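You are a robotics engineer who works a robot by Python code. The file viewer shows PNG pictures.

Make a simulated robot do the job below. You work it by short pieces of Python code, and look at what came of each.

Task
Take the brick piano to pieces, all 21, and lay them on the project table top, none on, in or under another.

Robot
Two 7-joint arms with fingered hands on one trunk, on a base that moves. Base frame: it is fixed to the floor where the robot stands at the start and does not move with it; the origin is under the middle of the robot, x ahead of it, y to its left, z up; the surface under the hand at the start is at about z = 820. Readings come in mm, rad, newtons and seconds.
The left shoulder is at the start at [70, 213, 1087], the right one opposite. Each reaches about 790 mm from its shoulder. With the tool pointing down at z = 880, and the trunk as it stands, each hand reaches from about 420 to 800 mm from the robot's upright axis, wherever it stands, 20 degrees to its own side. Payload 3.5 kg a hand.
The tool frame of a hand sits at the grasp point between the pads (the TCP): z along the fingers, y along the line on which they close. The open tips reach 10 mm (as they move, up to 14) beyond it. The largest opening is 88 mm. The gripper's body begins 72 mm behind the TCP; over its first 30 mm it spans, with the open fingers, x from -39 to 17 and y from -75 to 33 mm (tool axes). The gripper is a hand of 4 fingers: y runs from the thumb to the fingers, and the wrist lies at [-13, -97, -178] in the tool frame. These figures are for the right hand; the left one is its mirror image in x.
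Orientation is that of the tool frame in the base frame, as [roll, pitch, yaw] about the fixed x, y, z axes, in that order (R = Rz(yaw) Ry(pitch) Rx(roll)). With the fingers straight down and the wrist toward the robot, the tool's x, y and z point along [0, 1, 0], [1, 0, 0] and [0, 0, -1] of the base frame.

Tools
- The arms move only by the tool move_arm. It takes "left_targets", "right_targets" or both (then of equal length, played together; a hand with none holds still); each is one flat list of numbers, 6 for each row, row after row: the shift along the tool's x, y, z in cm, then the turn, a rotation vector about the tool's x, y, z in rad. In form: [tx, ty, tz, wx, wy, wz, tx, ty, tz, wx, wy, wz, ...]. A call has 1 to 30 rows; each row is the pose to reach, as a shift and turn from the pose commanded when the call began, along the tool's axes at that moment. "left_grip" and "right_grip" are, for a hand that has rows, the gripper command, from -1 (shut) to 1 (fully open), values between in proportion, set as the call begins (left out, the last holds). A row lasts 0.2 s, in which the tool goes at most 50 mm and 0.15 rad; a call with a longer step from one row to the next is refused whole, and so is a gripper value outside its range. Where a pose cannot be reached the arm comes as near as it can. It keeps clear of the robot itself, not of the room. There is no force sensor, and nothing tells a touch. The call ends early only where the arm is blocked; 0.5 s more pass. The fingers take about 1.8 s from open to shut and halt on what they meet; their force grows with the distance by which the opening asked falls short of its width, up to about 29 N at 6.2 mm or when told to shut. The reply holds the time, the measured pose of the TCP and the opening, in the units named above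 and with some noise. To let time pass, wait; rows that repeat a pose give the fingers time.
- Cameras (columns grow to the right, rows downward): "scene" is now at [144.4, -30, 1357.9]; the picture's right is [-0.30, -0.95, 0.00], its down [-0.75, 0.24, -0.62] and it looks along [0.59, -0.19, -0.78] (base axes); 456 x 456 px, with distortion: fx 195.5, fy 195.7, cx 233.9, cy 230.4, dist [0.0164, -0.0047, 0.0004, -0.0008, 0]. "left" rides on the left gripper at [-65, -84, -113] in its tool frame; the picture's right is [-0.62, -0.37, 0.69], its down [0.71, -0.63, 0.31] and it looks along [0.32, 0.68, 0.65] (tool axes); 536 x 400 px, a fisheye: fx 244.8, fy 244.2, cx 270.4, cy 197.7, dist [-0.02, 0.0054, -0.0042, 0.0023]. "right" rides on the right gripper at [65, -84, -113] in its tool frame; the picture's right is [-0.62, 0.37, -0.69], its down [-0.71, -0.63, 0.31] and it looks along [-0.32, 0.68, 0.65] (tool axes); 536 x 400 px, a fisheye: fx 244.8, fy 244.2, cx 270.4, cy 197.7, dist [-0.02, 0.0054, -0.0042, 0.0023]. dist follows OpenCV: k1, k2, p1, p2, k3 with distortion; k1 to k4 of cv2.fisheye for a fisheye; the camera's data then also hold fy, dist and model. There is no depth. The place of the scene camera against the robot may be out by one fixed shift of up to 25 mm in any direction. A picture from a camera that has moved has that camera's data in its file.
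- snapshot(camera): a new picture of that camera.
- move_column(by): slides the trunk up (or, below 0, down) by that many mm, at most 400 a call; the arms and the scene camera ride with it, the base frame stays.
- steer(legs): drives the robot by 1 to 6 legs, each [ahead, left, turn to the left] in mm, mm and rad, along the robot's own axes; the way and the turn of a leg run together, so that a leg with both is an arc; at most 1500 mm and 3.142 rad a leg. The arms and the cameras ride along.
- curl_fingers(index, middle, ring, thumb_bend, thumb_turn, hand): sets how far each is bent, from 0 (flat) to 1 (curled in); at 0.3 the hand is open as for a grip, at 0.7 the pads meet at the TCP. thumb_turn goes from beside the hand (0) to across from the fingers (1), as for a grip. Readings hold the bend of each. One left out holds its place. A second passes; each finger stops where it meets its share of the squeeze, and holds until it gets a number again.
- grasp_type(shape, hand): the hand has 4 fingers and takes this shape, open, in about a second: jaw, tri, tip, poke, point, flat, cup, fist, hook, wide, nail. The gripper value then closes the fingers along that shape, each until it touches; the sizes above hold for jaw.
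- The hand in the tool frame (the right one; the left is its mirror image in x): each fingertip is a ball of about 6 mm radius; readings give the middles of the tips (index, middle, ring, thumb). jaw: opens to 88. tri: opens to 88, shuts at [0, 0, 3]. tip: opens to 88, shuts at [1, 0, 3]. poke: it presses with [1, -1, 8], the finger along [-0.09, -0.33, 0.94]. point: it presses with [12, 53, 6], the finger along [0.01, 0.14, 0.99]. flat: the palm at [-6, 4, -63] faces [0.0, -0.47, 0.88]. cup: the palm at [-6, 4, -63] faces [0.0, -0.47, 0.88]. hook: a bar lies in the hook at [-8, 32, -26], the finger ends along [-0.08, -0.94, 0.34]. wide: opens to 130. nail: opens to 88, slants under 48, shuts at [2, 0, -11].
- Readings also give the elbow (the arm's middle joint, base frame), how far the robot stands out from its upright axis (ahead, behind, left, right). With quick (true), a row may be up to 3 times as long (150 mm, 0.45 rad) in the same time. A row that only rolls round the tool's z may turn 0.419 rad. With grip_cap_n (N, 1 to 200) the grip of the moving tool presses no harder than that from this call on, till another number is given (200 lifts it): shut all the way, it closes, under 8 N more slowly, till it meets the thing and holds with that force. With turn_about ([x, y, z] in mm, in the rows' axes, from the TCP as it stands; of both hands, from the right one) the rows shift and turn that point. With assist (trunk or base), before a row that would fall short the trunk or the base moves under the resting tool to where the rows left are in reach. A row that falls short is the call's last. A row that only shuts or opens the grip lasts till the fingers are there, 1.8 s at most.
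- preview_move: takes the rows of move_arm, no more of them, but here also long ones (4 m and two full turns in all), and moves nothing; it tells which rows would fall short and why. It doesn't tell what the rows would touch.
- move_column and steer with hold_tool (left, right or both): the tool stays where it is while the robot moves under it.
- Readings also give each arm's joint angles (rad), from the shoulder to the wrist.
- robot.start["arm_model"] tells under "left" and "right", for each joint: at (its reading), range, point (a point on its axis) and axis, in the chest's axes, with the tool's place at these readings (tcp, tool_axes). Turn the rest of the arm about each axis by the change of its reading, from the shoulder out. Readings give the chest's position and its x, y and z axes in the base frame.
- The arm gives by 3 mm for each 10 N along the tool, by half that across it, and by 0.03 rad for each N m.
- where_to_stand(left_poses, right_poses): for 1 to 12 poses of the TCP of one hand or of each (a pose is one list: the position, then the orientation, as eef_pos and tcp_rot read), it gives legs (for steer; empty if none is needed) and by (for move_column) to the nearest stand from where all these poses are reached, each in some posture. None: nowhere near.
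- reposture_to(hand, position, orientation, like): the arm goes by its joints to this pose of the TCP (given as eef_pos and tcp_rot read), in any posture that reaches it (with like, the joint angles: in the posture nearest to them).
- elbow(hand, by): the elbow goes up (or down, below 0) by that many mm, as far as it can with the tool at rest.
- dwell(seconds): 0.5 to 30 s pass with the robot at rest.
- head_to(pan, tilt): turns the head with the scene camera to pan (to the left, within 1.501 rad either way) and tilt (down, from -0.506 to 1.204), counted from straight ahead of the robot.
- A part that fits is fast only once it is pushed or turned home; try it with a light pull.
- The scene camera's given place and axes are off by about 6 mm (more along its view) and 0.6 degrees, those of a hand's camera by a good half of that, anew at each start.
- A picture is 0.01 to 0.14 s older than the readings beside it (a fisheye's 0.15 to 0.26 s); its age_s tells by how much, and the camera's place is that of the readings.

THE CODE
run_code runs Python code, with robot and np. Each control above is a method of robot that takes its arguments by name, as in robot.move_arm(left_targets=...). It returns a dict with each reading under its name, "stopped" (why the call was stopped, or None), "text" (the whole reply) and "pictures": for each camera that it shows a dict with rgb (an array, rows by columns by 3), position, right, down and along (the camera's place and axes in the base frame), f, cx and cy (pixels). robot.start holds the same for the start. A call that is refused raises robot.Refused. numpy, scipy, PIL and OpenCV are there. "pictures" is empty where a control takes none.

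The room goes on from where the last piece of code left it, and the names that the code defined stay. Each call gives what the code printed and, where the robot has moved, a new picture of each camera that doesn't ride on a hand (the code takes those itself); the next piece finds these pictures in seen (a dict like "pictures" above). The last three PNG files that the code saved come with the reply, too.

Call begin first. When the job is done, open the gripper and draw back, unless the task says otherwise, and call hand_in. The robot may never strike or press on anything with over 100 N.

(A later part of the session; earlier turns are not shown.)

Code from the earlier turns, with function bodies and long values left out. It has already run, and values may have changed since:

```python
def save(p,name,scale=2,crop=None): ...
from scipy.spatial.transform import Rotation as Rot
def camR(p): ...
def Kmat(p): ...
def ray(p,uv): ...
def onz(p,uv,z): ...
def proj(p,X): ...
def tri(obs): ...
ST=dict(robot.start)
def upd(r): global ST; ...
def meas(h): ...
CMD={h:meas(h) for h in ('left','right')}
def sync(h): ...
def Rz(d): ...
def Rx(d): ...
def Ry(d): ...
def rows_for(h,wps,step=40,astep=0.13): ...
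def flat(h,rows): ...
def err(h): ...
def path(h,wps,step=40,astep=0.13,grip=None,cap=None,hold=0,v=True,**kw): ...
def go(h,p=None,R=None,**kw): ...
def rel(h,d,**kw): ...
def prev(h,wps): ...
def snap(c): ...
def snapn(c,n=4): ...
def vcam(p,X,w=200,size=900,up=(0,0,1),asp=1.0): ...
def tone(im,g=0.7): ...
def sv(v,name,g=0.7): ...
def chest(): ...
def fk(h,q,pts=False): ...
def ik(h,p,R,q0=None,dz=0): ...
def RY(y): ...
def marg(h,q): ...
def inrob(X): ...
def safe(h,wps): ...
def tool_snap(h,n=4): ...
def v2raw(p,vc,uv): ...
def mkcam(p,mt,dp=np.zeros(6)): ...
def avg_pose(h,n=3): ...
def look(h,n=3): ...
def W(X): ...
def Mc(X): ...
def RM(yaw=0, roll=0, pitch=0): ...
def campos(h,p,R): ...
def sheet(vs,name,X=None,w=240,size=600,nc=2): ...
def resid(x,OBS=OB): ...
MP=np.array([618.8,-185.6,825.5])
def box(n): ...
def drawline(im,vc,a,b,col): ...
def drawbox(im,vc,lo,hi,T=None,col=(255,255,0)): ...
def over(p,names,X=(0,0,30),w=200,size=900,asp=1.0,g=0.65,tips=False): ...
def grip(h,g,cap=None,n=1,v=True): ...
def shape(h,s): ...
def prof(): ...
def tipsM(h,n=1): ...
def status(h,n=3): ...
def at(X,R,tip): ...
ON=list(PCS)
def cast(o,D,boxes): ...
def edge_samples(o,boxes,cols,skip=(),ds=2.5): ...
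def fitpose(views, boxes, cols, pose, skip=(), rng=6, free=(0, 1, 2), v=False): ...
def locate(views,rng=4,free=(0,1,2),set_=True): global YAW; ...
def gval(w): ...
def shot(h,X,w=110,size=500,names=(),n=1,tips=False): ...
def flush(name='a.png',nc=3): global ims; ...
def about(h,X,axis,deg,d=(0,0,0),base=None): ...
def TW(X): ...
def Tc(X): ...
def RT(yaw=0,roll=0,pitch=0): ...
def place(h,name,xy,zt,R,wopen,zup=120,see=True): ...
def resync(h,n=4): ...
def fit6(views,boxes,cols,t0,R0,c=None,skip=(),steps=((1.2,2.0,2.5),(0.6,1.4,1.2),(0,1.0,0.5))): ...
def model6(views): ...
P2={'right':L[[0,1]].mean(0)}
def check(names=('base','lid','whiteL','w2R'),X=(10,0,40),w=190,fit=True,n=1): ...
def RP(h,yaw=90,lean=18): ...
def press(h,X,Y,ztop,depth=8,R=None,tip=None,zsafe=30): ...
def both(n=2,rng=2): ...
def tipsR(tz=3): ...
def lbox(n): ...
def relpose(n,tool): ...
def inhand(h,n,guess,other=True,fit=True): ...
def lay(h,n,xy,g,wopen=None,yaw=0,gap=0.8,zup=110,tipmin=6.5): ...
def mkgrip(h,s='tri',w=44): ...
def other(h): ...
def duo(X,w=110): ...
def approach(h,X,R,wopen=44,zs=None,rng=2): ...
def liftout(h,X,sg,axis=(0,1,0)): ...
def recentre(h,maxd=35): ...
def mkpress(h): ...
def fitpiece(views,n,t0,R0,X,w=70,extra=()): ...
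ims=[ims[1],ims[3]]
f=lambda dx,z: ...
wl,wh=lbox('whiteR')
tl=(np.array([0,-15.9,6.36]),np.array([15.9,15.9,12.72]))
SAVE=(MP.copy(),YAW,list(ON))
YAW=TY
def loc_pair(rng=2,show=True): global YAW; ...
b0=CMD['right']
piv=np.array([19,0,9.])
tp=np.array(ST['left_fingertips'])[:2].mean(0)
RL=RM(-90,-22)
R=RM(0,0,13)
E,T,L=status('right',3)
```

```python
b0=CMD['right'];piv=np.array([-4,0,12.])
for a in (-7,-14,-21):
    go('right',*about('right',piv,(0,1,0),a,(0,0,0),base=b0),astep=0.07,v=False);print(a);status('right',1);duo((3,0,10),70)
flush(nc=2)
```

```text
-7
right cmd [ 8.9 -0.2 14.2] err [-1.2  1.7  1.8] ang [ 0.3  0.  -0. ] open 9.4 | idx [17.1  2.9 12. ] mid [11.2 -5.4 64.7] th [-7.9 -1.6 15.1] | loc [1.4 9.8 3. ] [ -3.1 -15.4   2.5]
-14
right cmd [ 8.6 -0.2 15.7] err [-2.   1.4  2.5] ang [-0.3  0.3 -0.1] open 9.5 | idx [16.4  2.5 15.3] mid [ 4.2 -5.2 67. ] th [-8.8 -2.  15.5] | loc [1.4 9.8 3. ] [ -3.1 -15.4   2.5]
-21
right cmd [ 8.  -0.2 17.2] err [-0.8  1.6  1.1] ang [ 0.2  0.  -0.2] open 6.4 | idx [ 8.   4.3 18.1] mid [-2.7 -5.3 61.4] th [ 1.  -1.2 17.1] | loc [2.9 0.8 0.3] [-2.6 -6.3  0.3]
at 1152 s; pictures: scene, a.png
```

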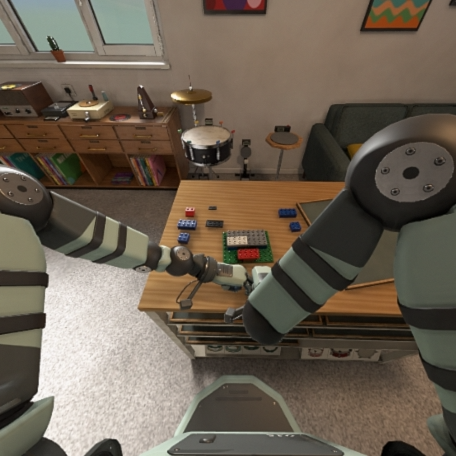

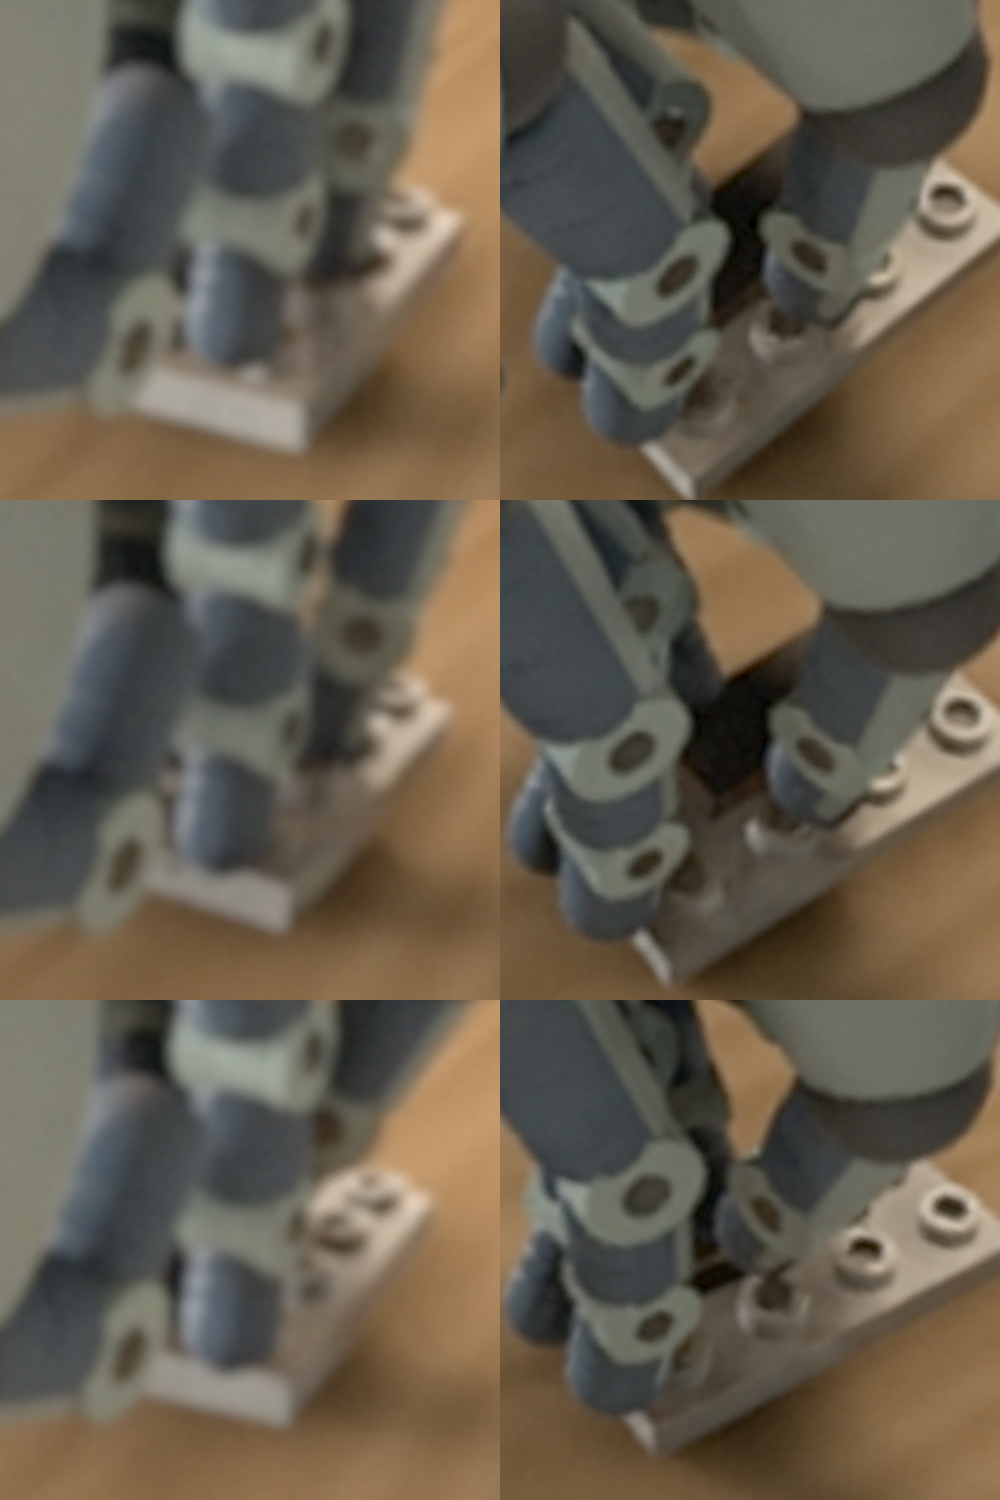

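```python
rel('right',(0,0,18),step=3,v=False);grip('right',gval(24),n=2,v=False,cap=200)
rel('left',(0,0,20),step=3,v=False)
go('right',W((8,-8,42)),RM(0,0,8),v=False);go('left',at((25,50,42),RL,tp),RL,v=False);resync('left',1);resync('right',2)
loc_pair(14);flush(nc=2);print(Tc(MP),YAW)
```

```text
[  5.9 -11.3   0. ] 6.465640691330361 0.4689602191464627
[-167.2  -35.1    0. ] 13.65217582084756
at 1161 s; pictures: scene, a.png
```

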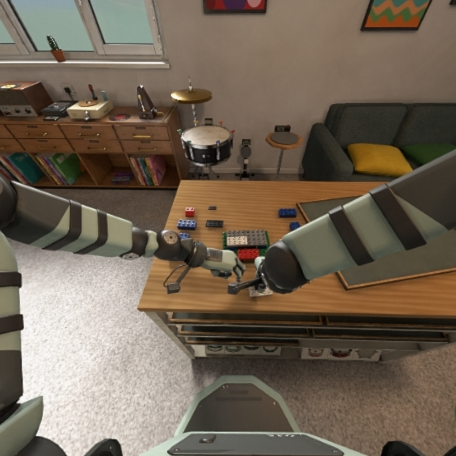

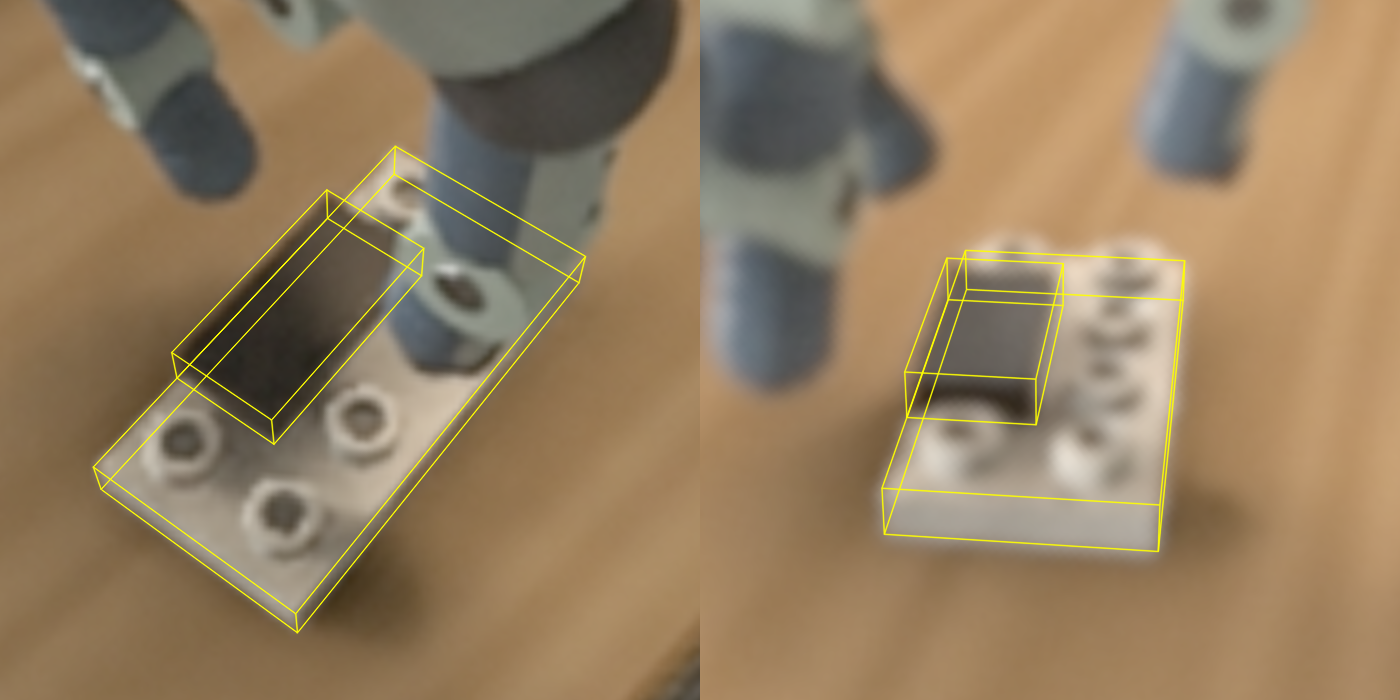

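```python
go('left',at((30,90,70),RL,tp),RL,v=False)
R=RM(0,0,13)
go('right',at((8.5,0,20),R,(0,0,3)),R,step=6,v=False);E,T,L=status('right',4)
loc_pair(0,False)
R=RM(0,0,13)
go('right',at(np.array((8.5,0,10.8))-E,R,(0,0,3)),R,step=3,v=False);status('right',3)
grip('right',gval(6),cap=20,n=3);E,T,L=status('right',3);shot('right',(3,0,10),90)
loc_pair(4,False)
p_,R_=avg_pose('right',2);gw=(R_.T@(MP-p_),R_.T@Rz(YAW))
rel('right',(0,0,12),step=3,v=False);status('right',1);shot('right',(3,0,18),90);shot('left',(3,0,18),90);flush()
```

```text
right cmd [ 9.2 -0.  22.9] err [ 1.3 -0.7  0.9] ang [ 0.1 -0.1 -0.1] open 24.7 | idx [27.7 -1.1 16.8] mid [16.  -7.4 63.4] th [-8.6 -0.9 25.7] | loc [-0.4 18.4  3. ] [ -0.2 -19.    2.4]
[ 0.8 -0.7  0. ] 0.4437721465260829 0.4732555486090519
right cmd [ 7.9  0.7 12.8] err [ 0.5 -1.3  1.1] ang [ 0.1 -0.1 -0. ] open 23.4 | idx [24.1 -0.6  7. ] mid [14.  -7.3 53.6] th [-10.7  -0.8  15.9] | loc [-0.1 16.8  3.3] [ -0.2 -19.    2.4]
right grip -0.8636363636363636 open 12.9 tips [[1.4, 10.4, 2.8], [-7.2, -3.6, -46.7], [-20.8, -6.1, -53.2], [0.2, -13.9, 1.5]] bend [0.66, 0.99, 1.0, 0.62, 1.0] None
right cmd [ 7.9  0.7 12.8] err [ 0.4 -0.8  0.8] ang [ 0.1  0.1 -0. ] open 13.0 | idx [17.8  1.3  8.5] mid [17.1 -7.2 61.7] th [-5.6  0.1 15.3] | loc [ 1.4 10.4  2.8] [  0.2 -13.9   1.5]
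[-0.9 -0.7  0. ] 3.540050859973917 0.40438812214759284
right cmd [ 8.8  0.9 24.8] err [1.2 1.7 0.4] ang [ 0.1 -0.  -0. ] open 12.9 | idx [19.6  3.3 20.1] mid [18.3 -5.1 73.4] th [-3.8  3.6 26.9] | loc [ 1.4 10.4  2.8] [  0.2 -13.9   1.5]
at 1179 s; pictures: scene, a.png
```

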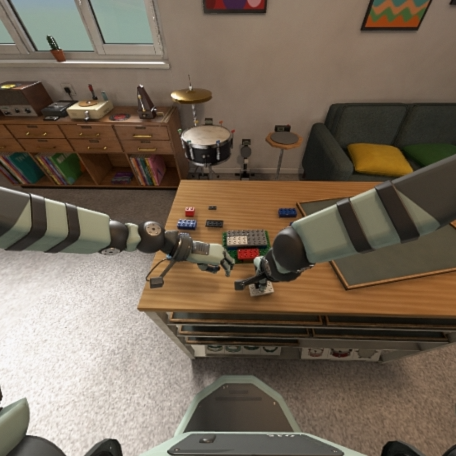

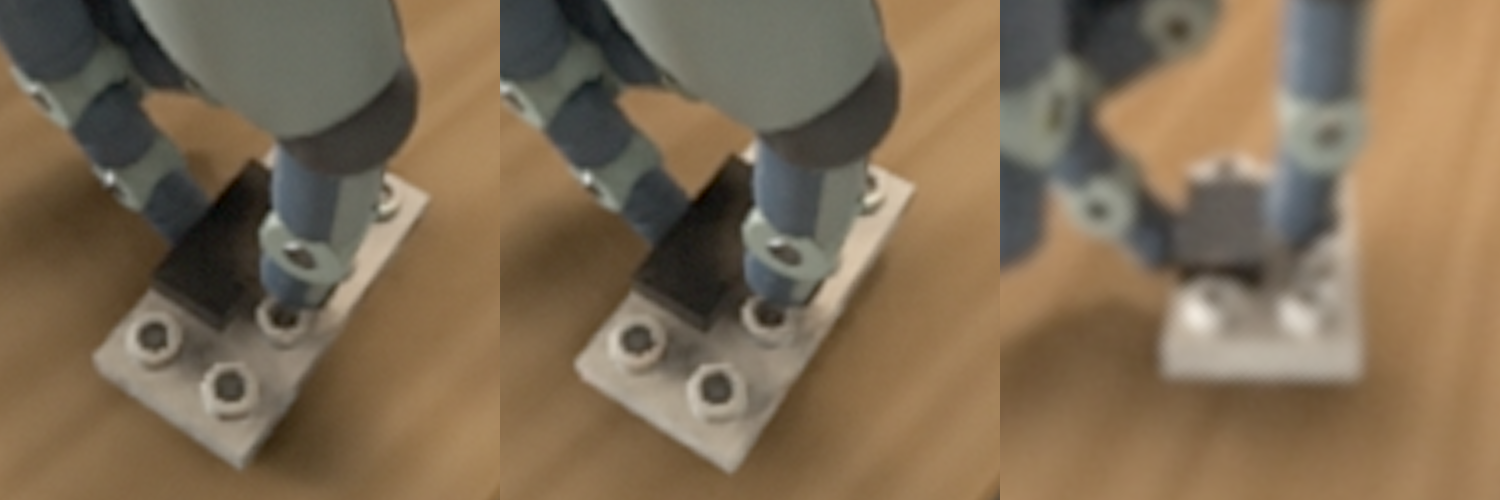

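```python
MP[:],YAW,ON[:]=SAVE[0],SAVE[1],SAVE[2]
rel('right',(0,0,45),step=15,v=False)
TGT=np.array([31.8,-47.7,25.44])
def carry_pose(X,g): 
    R=Rz(YAW)@g[1].T;return W(X)-R@g[0],R
wp=[carry_pose(TGT+[0,0,40],gw),carry_pose(TGT+[0,0,14],gw)];safe('right',wp);path('right',wp,step=20,astep=0.08,v=False)
go('left',at((55,25,55),RP('left'),P2['left']),RP('left'),v=False)
resync('left',1);resync('right',3)
def meas_pair(show=True):
    global gw
    o,p=both(3,2)
    t=p['tcp']+p['R']@gw[0];R=p['R']@gw[1]
    t,R,sc=fit6([p,o],[(wl,wh),tl],['w','k'],t,R,steps=((0.6,1.4,1.2),(0,1.0,0.5)))
    gw=(p['R'].T@(t-p['tcp']),p['R'].T@R);a=np.degrees(Rot.from_matrix(Rz(YAW).T@R).as_rotvec())
    print('offset',Mc(t)-TGT,'rot',a,'score %.2f'%sc)
    if show:
      for v in (p,o):
        vc=vcam(v,W(TGT+[-5,5,8]),120,750);im=np.ascontiguousarray(tone(vc['rgb'],0.6));drawbox(im,vc,wl,wh,T=lambda X:X@R.T+t);drawbox(im,vc,*box('greyR'),col=(0,255,255));ims.append(im)
    return t,R
meas_pair();flush(nc=2)
```

```text
model moved [5.2 3.6 0. ] yaw 2.19 score 0.42 pose [607.7, -190.58, 10.34, 826.5]
offset [-6.8 -4.4 15. ] rot [-0.3 -4.8 -0.9] score 0.38
at 1191 s; pictures: scene, a.png
```

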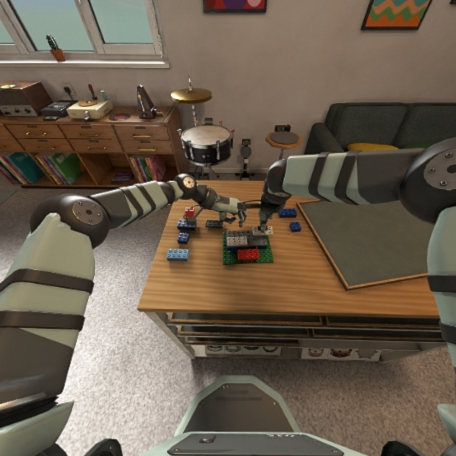

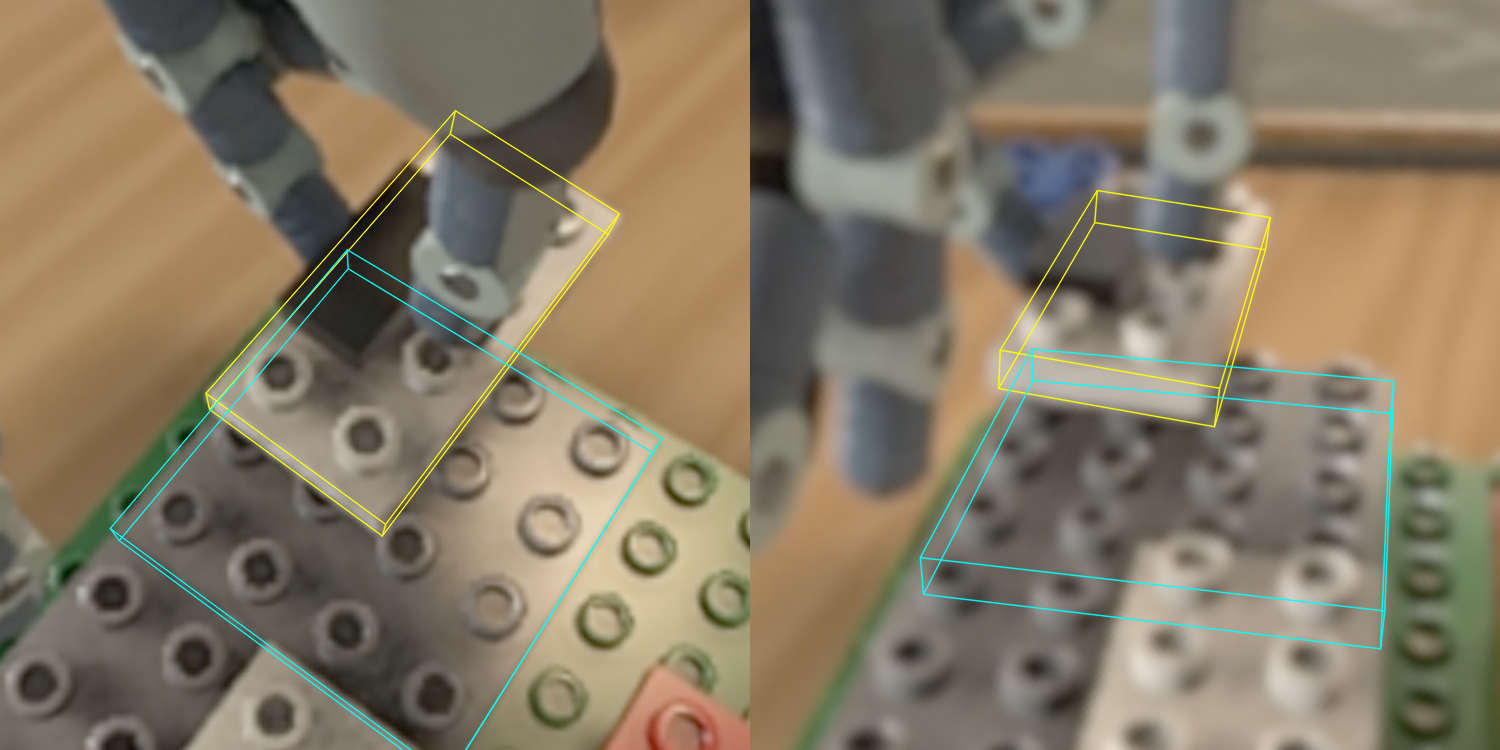

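```python
go('right',*carry_pose(TGT+[0,0,6],gw),step=5,astep=0.06,v=False);resync('right',3)
meas_pair(False)
go('right',*carry_pose(TGT+[0,0,4.5],gw),step=5,astep=0.06,v=False);resync('right',3)
t,R=meas_pair();flush(nc=2)
```

```text
model moved [ 0.2 -0.6  0. ] yaw -0.21 score 0.43 pose [607.95, -191.12, 10.13, 826.5]
offset [0.1 0.  5.8] rot [-0.7  4.6 -1.6] score 0.36
model moved [-0.1  0.3  0. ] yaw 0.21 score 0.40 pose [607.81, -190.81, 10.34, 826.5]
offset [-0.6  0.8  4. ] rot [0.8 0.8 0.5] score 0.33
at 1202 s; pictures: scene, a.png
```

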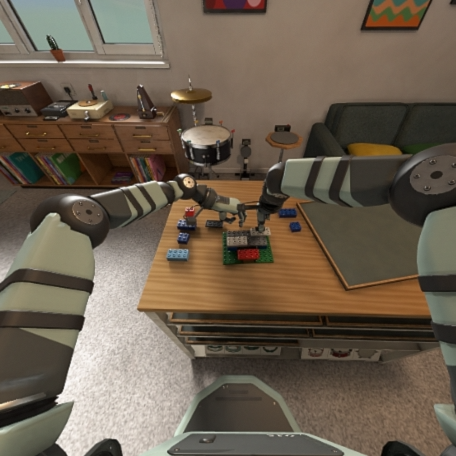

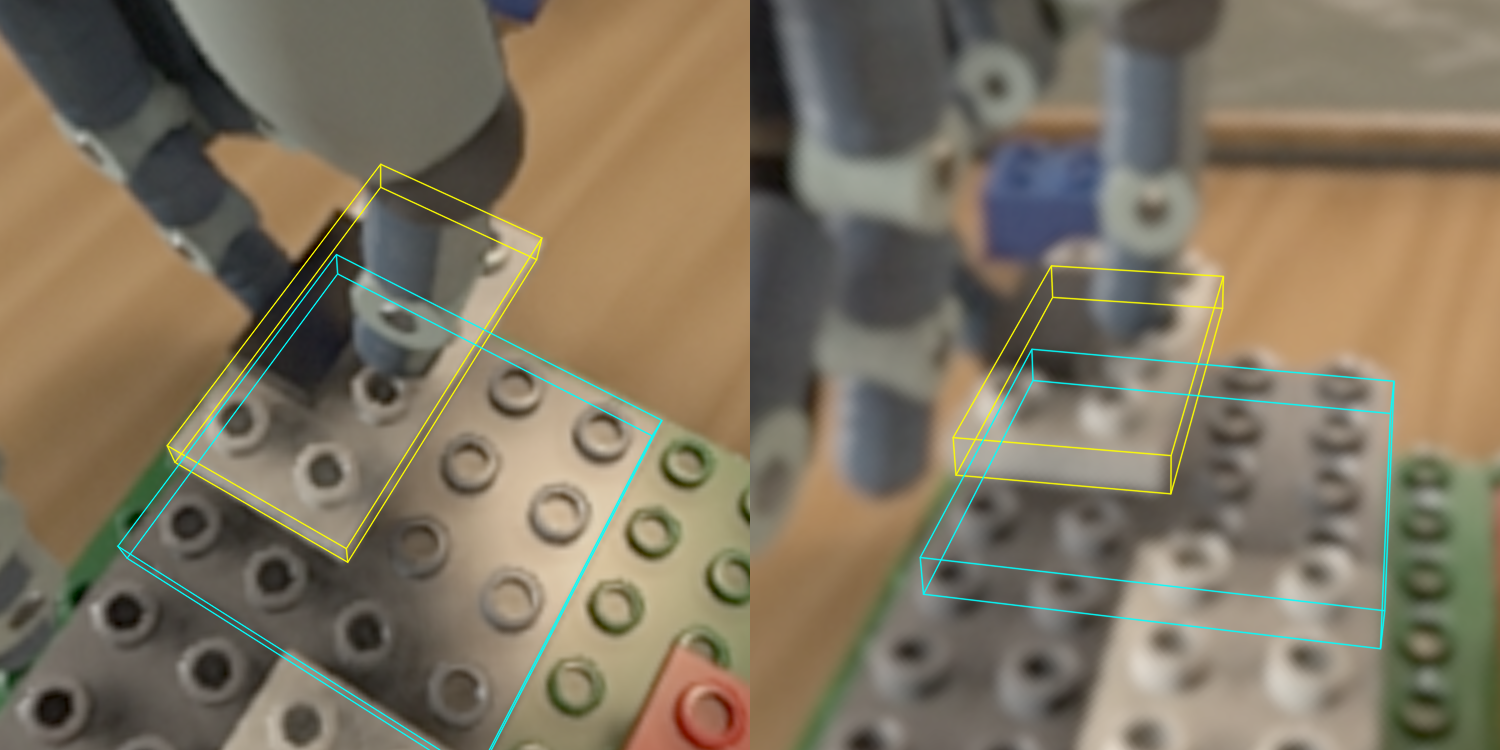

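```python
rel('right',Rz(YAW)@[0.4,-0.5,0],v=False)
for k in range(3):
    rel('right',(0,0,-3),step=1.5,v=False);status('right',1)
t,R=meas_pair();flush(nc=2)
```

```text
right cmd [ 40.9 -47.5  40.1] err [-0.2 -1.1  2.2] ang [-0. -0. -0.] open 12.5 | idx [ 48.  -47.9  38.2] mid [ 49.3 -56.9  90.3] th [ 24.5 -48.2  43. ] | loc [1.1 8.  2.3] [ -0.6 -15.9   3.1]
right cmd [ 40.9 -47.5  37.1] err [ 1.  -0.9  5.8] ang [ 0.1  0.1 -0.1] open 11.9 | idx [ 49.2 -47.7  38.8] mid [ 50.5 -56.8  90.9] th [ 25.7 -48.   43.6] | loc [1.1 8.  2.3] [ -0.6 -15.9   3.1]
right cmd [ 40.9 -47.5  34.1] err [ 1.8 -1.4  5.9] ang [ 0.1 -0.1 -0.1] open 11.2 | idx [ 48.9 -48.4  36. ] mid [ 51.2 -57.3  88. ] th [ 26.5 -48.5  40.6] | loc [0.8 6.9 2.5] [ -0.6 -15.9   3.1]
model moved [-0.4 -0.2  0. ] yaw 0.13 score 0.37 pose [607.48, -191.08, 10.47, 826.5]
offset [ 0.2 -0.3  1.4] rot [ 3.4 -3.7  0.3] score 0.37
at 1209 s; pictures: scene, a.png
```

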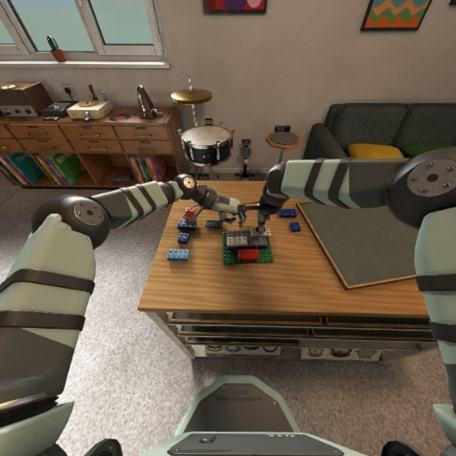

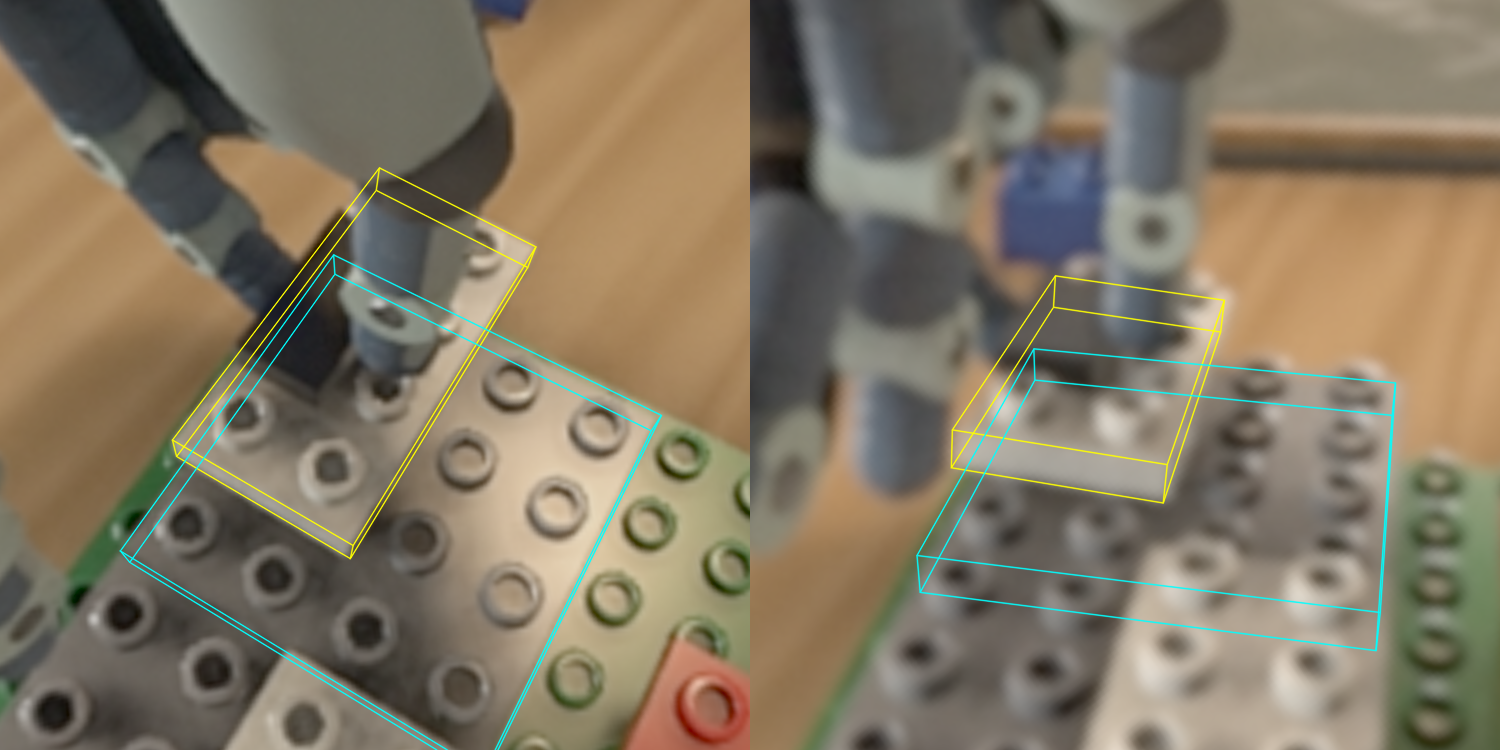

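```python
def fixpress(h):
    upd(robot.curl_fingers(hand=h,index=0.6,middle=0.6));upd(robot.curl_fingers(hand=h,index=0.68,middle=0.68));upd(robot.dwell(seconds=1.5))
    T=np.array(ST[h+'_fingertips']);assert abs(T[0,1]-8)<3 and abs(T[1,1]-8)<3,T
    return T[:2].mean(0)
tp=fixpress('left');RL=RM(-90,-20)
wp=[(at((32.5,-10,62),RL,tp),RL),(at((32.5,-23.5,52),RL,tp),RL)];safe('left',wp);path('left',wp,step=10,v=False);resync('left',3)
for z in (41,37,33):
    go('left',at((32.5,-23.8,z),RL,tp),RL,step=3,v=False);status('left',1)
status('right',1);duo(TGT+[0,5,10],90);flush(nc=2)
```

```text
left cmd [ 30.6 -15.3  41.1] err [-0.9  0.   3.7] ang [-0.1 -0.4 -0.2] open 24.1 | idx [ 24.2 -23.5  45.1] mid [ 39.1 -24.6  44.6] th [24.7 -1.4 76.8] | loc [-5.5  7.9  2.5] [ -4.9  -2.  -34.8]
left cmd [ 30.6 -15.3  37.1] err [-1.3 -2.4  7.4] ang [-0.3 -0.5 -0.5] open 24.1 | idx [ 23.7 -26.   44.8] mid [ 40.6 -24.8  42.5] th [24.2 -3.8 76.4] | loc [-5.5  7.9  2.5] [ -4.9  -2.  -34.8]
left cmd [ 30.6 -15.3  33.1] err [ 0.3 -1.8  8.8] ang [-0.6 -0.6 -0.5] open 26.1 | idx [ 24.4 -29.7  42.8] mid [ 41.5 -25.4  41.8] th [25.8 -3.  73.7] | loc [-6.4 12.2  3.6] [ -4.9  -2.  -34.8]
right cmd [ 41.2 -47.3  34.1] err [ 0.6 -3.4  4.6] ang [ 0.1 -0.  -0.1] open 11.5 | idx [ 49.1 -49.9  35.4] mid [ 50.4 -59.2  86.7] th [ 26.7 -48.7  40.7] | loc [1.2 7.8 1.6] [  1.1 -15.2   1.6]
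at 1221 s; pictures: scene, a.png
```

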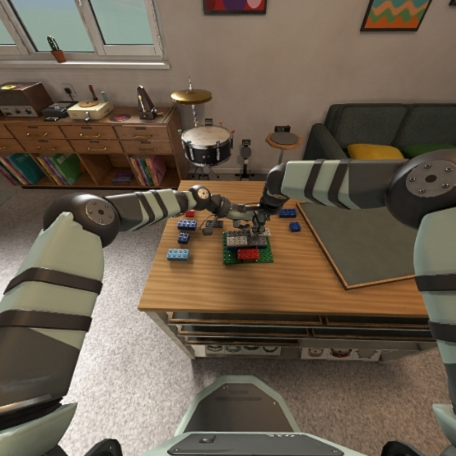

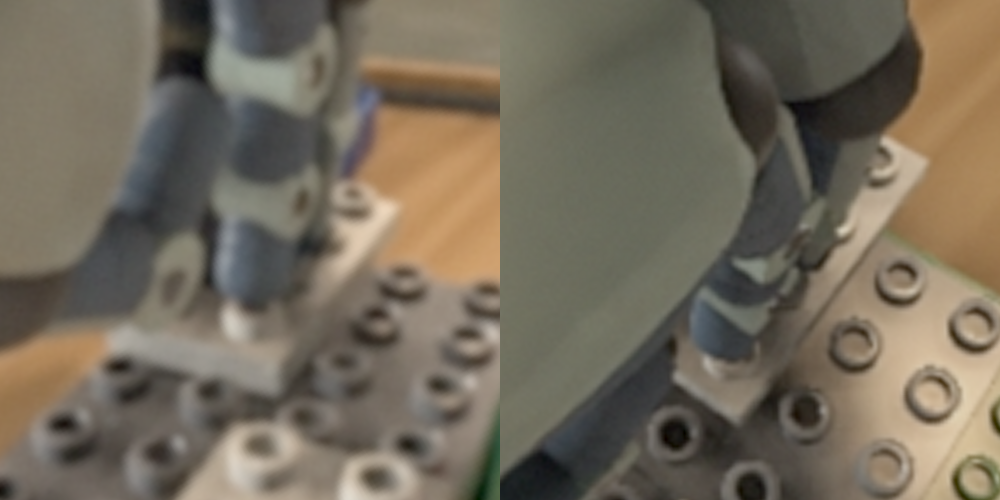

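```python
rel('right',(0,0,2),v=False)
b0=CMD['right'];piv=np.array([28,-48,35.])
for a in (-7,-14):
    go('right',*about('right',piv,(0,1,0),a,(0,0,0),base=b0),astep=0.07,v=False);print(a);status('right',1);status('left',1);duo(TGT+[3,3,10],80)
flush(nc=2)
```

```text
-7
right cmd [ 41.  -47.3  37.7] err [-0.1 -2.   4.8] ang [ 0.   0.2 -0.2] open 11.6 | idx [ 49.4 -48.2  38.4] mid [ 43.7 -57.8  91.1] th [ 24.8 -48.   42.4] | loc [1.6 8.9 3.1] [  0.3 -16.    2. ]
left cmd [ 30.6 -15.3  33.1] err [ 2.1 -0.4  9.2] ang [-0.5 -1.  -0.2] open 24.4 | idx [ 28.  -24.2  41.6] mid [ 40.5 -25.2  41.7] th [27.3 -1.6 74.1] | loc [-4.7  7.7  3.6] [ -4.9  -2.  -34.8]
-14
right cmd [ 40.5 -47.3  39.3] err [ 0.3 -0.9  5.3] ang [ 0.1 -0.3  0.2] open 9.7 | idx [ 48.  -47.2  42.9] mid [ 36.7 -55.7  91.7] th [ 26.2 -48.2  40.5] | loc [1.3 7.1 1.9] [ -0.9 -14.7   3.8]
left cmd [ 30.6 -15.3  33.1] err [-0.6 -1.2  9.6] ang [-0.4 -0.7 -0.6] open 24.8 | idx [ 25.4 -25.4  41.9] mid [ 41.3 -23.8  43.6] th [24.9 -2.5 74.6] | loc [-4.5  8.1  3.8] [ -4.9  -2.  -34.8]
at 1228 s; pictures: scene, a.png
```

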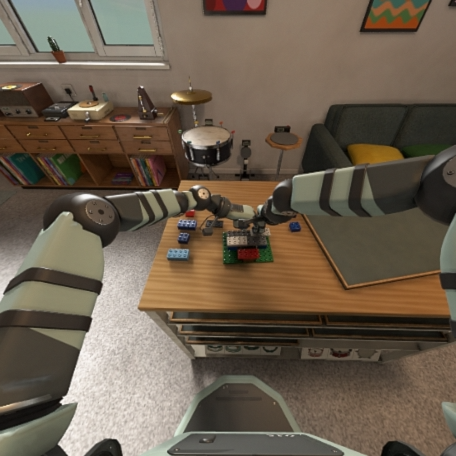

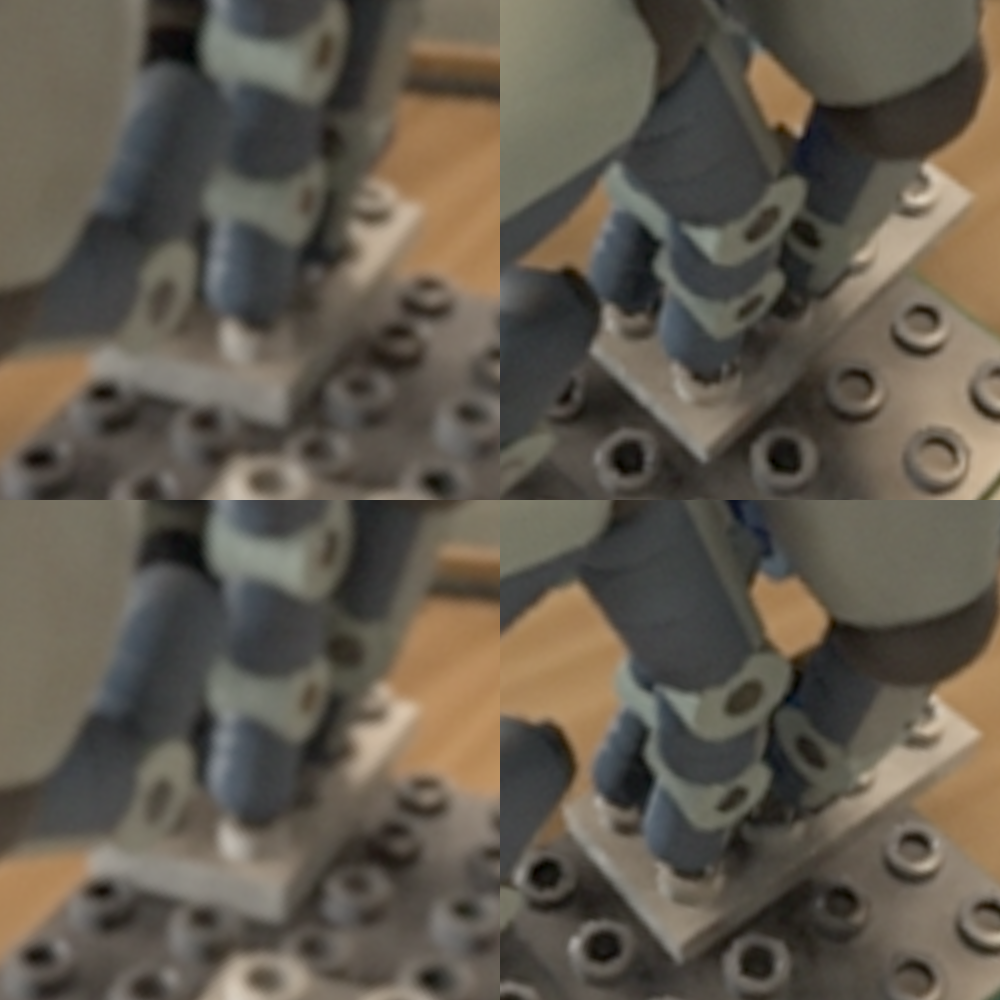

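```python
path('left',[(CMD['left'][0]+[0,0,20],CMD['left'][1]),(at((75,5,58),RL,tp),RL)],step=5,v=False)
shot('left',TGT+[5,0,12],70,700,n=2);shot('right',TGT+[5,0,12],70,700,n=2);status('right');flush(nc=2)
```

```text
right cmd [ 40.5 -47.3  39.3] err [-0.3 -0.6  3.9] ang [ 0.1 -0.1  0.2] open 9.7 | idx [ 47.4 -46.3  40.5] mid [ 36.1 -56.8  87.3] th [ 26.2 -47.7  40.1] | loc [1.9 7.1 2.9] [ -0.6 -14.    2.9]
at 1235 s; pictures: scene, a.png
```

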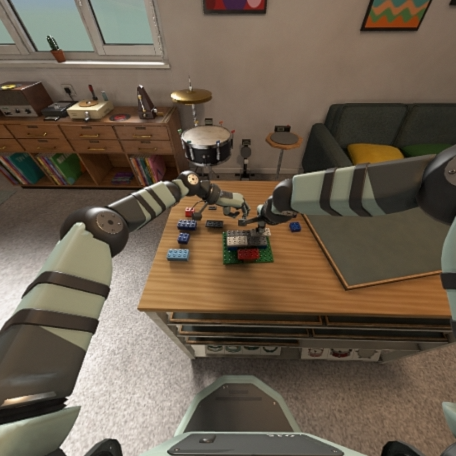

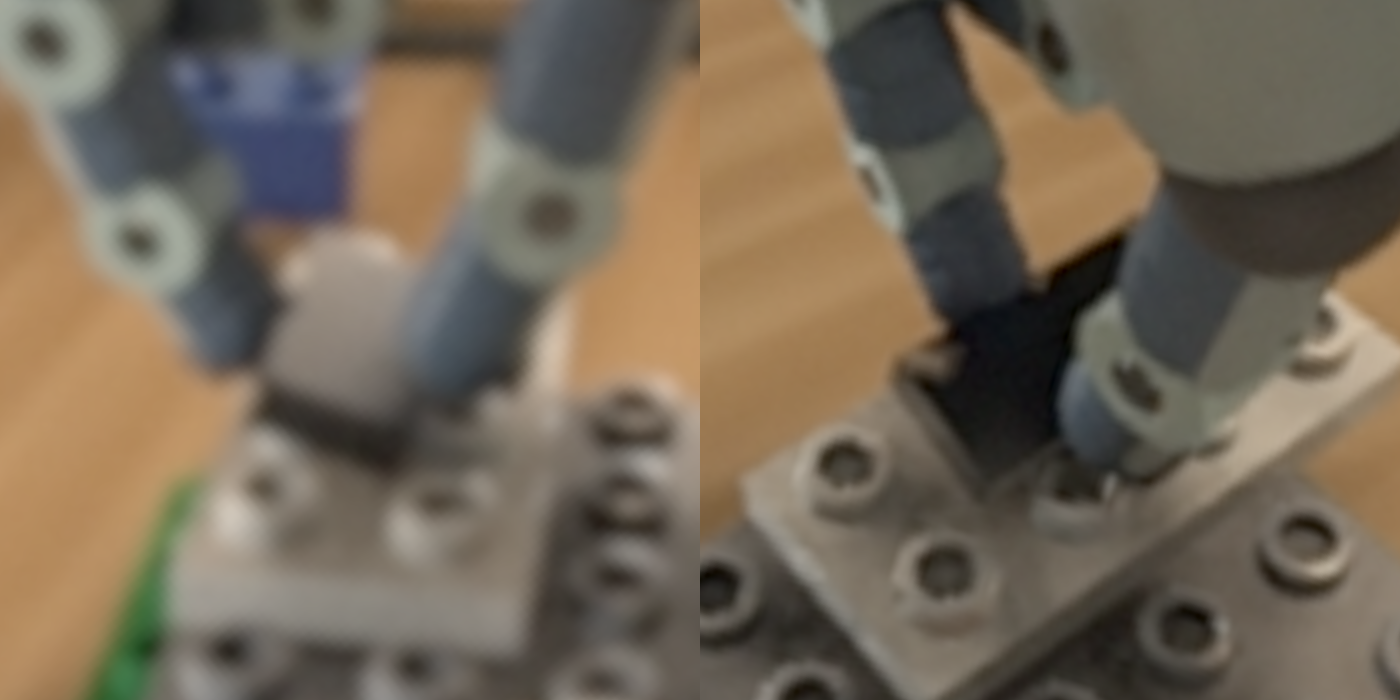

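```python
go('right',*about('right',piv,(0,1,0),-20,(0,0,1.5),base=b0),astep=0.07,v=False);status('right',1)
X_=TGT+[3,0,13]
shot('left',X_,70)
rel('right',(0,0,3.5),step=2,v=False);E,T,L=status('right',2);shot('left',X_,70)
ci=T[0]
R=RM(0,0,0)
grip('right',gval(20),cap=200,n=2,v=False);resync('right',3);status('right',1);shot('left',X_,70);flush()
```

```text
right cmd [ 40.  -47.3  42. ] err [-0.2 -0.4  4. ] ang [-0.1  0.2 -0. ] open 9.4 | idx [ 47.3 -46.2  44. ] mid [ 31.4 -56.4  89.5] th [ 26.2 -47.5  41.5] | loc [1.9 7.1 2.9] [ -0.6 -14.    2.9]
right cmd [ 40.  -47.3  45.5] err [ 0.3 -2.7  1.1] ang [-0.   0.2 -0.1] open 9.3 | idx [ 47.8 -48.5  44.6] mid [ 31.3 -58.6  91. ] th [ 26.7 -49.8  42.1] | loc [1.9 7.1 2.9] [ -0.6 -14.    2.9]
right cmd [ 40.  -48.3  44.7] err [ 0.  -0.   0.2] ang [ 0. -0. -0.] open 20.1 | idx [ 55.8 -48.2  43.2] mid [ 32.4 -56.3  85.4] th [ 23.6 -47.8  39.9] | loc [ 0.9 15.5  3.5] [ -0.6 -16.9   3.1]
at 1243 s; pictures: scene, a.png
```

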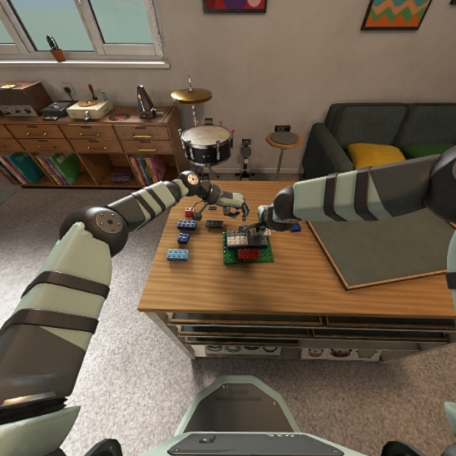

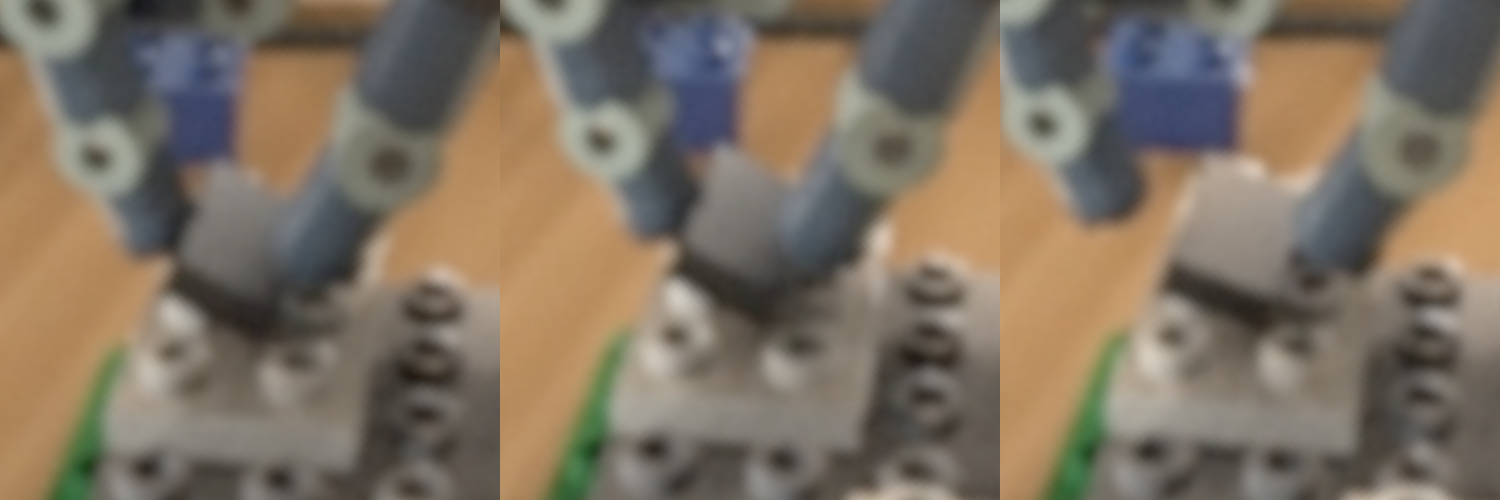

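```python
o,p=both(2,2)
t,Rr,sc=fit6([p,o],[lbox('tileR')],['k'],W((37.7,-47.7,34.5)),Rz(YAW)@Ry(-20),steps=((0.6,1.4,1.5),(0,1.0,0.7)))
print(Mc(t),np.degrees(Rot.from_matrix(Rz(YAW).T@Rr).as_rotvec()),sc)
rel('right',(0,0,4),v=False)
R=RM(0,0,6);ti=np.array(ST['right_fingertips'][0])
go('right',at((55,-47.7,44),R,ti),R,step=4,astep=0.08,v=False);E,T,L=status('right',3)
f=lambda x,z:(at(np.array((x,-47.7,z))-E,R,L[0]),R)
go('right',*f(54,38.8),step=3,v=False);status('right',1);shot('left',X_,70)
for x_,z_ in ((49,39.3),(45.5,41.5),(42,43),(38.5,43.5)):
    go('right',*f(x_,z_),step=1.5,v=False);status('right',1);shot('left',X_,70)
shot('right',X_,70);flush()
```

```text
model moved [ 1.5 -2.4  0. ] yaw 0.46 score 0.42 pose [609.36, -193.17, 10.93, 826.5]
[ 37.5 -44.3  31.7] [ 20.  -22.8   7.4] 0.3919199286488655
right cmd [ 39.8 -48.   49.1] err [ 0.1 -0.6  0.7] ang [ 0.3 -0.1  0.1] open 22.6 | idx [ 55.1 -48.3  44.7] mid [ 40.9 -55.5  89.2] th [ 23.1 -48.   49.1] | loc [ 0.3 15.7  3.5] [  0.6 -16.5   2.4]
right cmd [ 38.7 -47.4  43.2] err [-0.2 -1.   1.4] ang [ 0.3 -0.1  0.1] open 22.6 | idx [ 53.7 -48.   39.5] mid [ 39.5 -55.2  84. ] th [ 21.8 -47.8  43.9] | loc [ 0.3 15.7  3.5] [  0.6 -16.5   2.4]
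right cmd [ 33.7 -47.4  43.7] err [ 0.4 -1.1  2.2] ang [ 0.3 -0.1  0.1] open 22.6 | idx [ 49.3 -48.1  40.8] mid [ 35.1 -55.3  85.3] th [ 17.4 -47.9  45.2] | loc [ 0.3 15.7  3.5] [  0.6 -16.5   2.4]
right cmd [ 30.2 -47.4  45.9] err [-0.5 -0.6  2.3] ang [ 0.3 -0.1  0.1] open 19.2 | idx [ 45.1 -47.5  42. ] mid [ 30.7 -54.9  87.6] th [ 13.  -47.4  47.5] | loc [ 0.5 16.   4.6] [  0.6 -16.5   2.4]
right cmd [ 26.7 -47.4  47.4] err [ 1.5 -0.8  1.7] ang [ 0.3 -0.1  0.1] open 21.4 | idx [ 43.8 -48.1  44.5] mid [ 29.3 -55.   88.5] th [ 11.6 -47.6  48.4] | loc [ 0. 16.  3.] [  0.6 -16.5   2.4]
right cmd [ 23.2 -47.4  47.9] err [ 2.  -0.5  2. ] ang [ 0.3 -0.1  0.1] open 20.6 | idx [ 40.9 -47.9  44.2] mid [ 26.3 -54.7  89.3] th [  8.6 -47.3  49.2] | loc [-0.1 16.2  4.1] [  0.6 -16.5   2.4]
at 1259 s; pictures: scene, a.png
```

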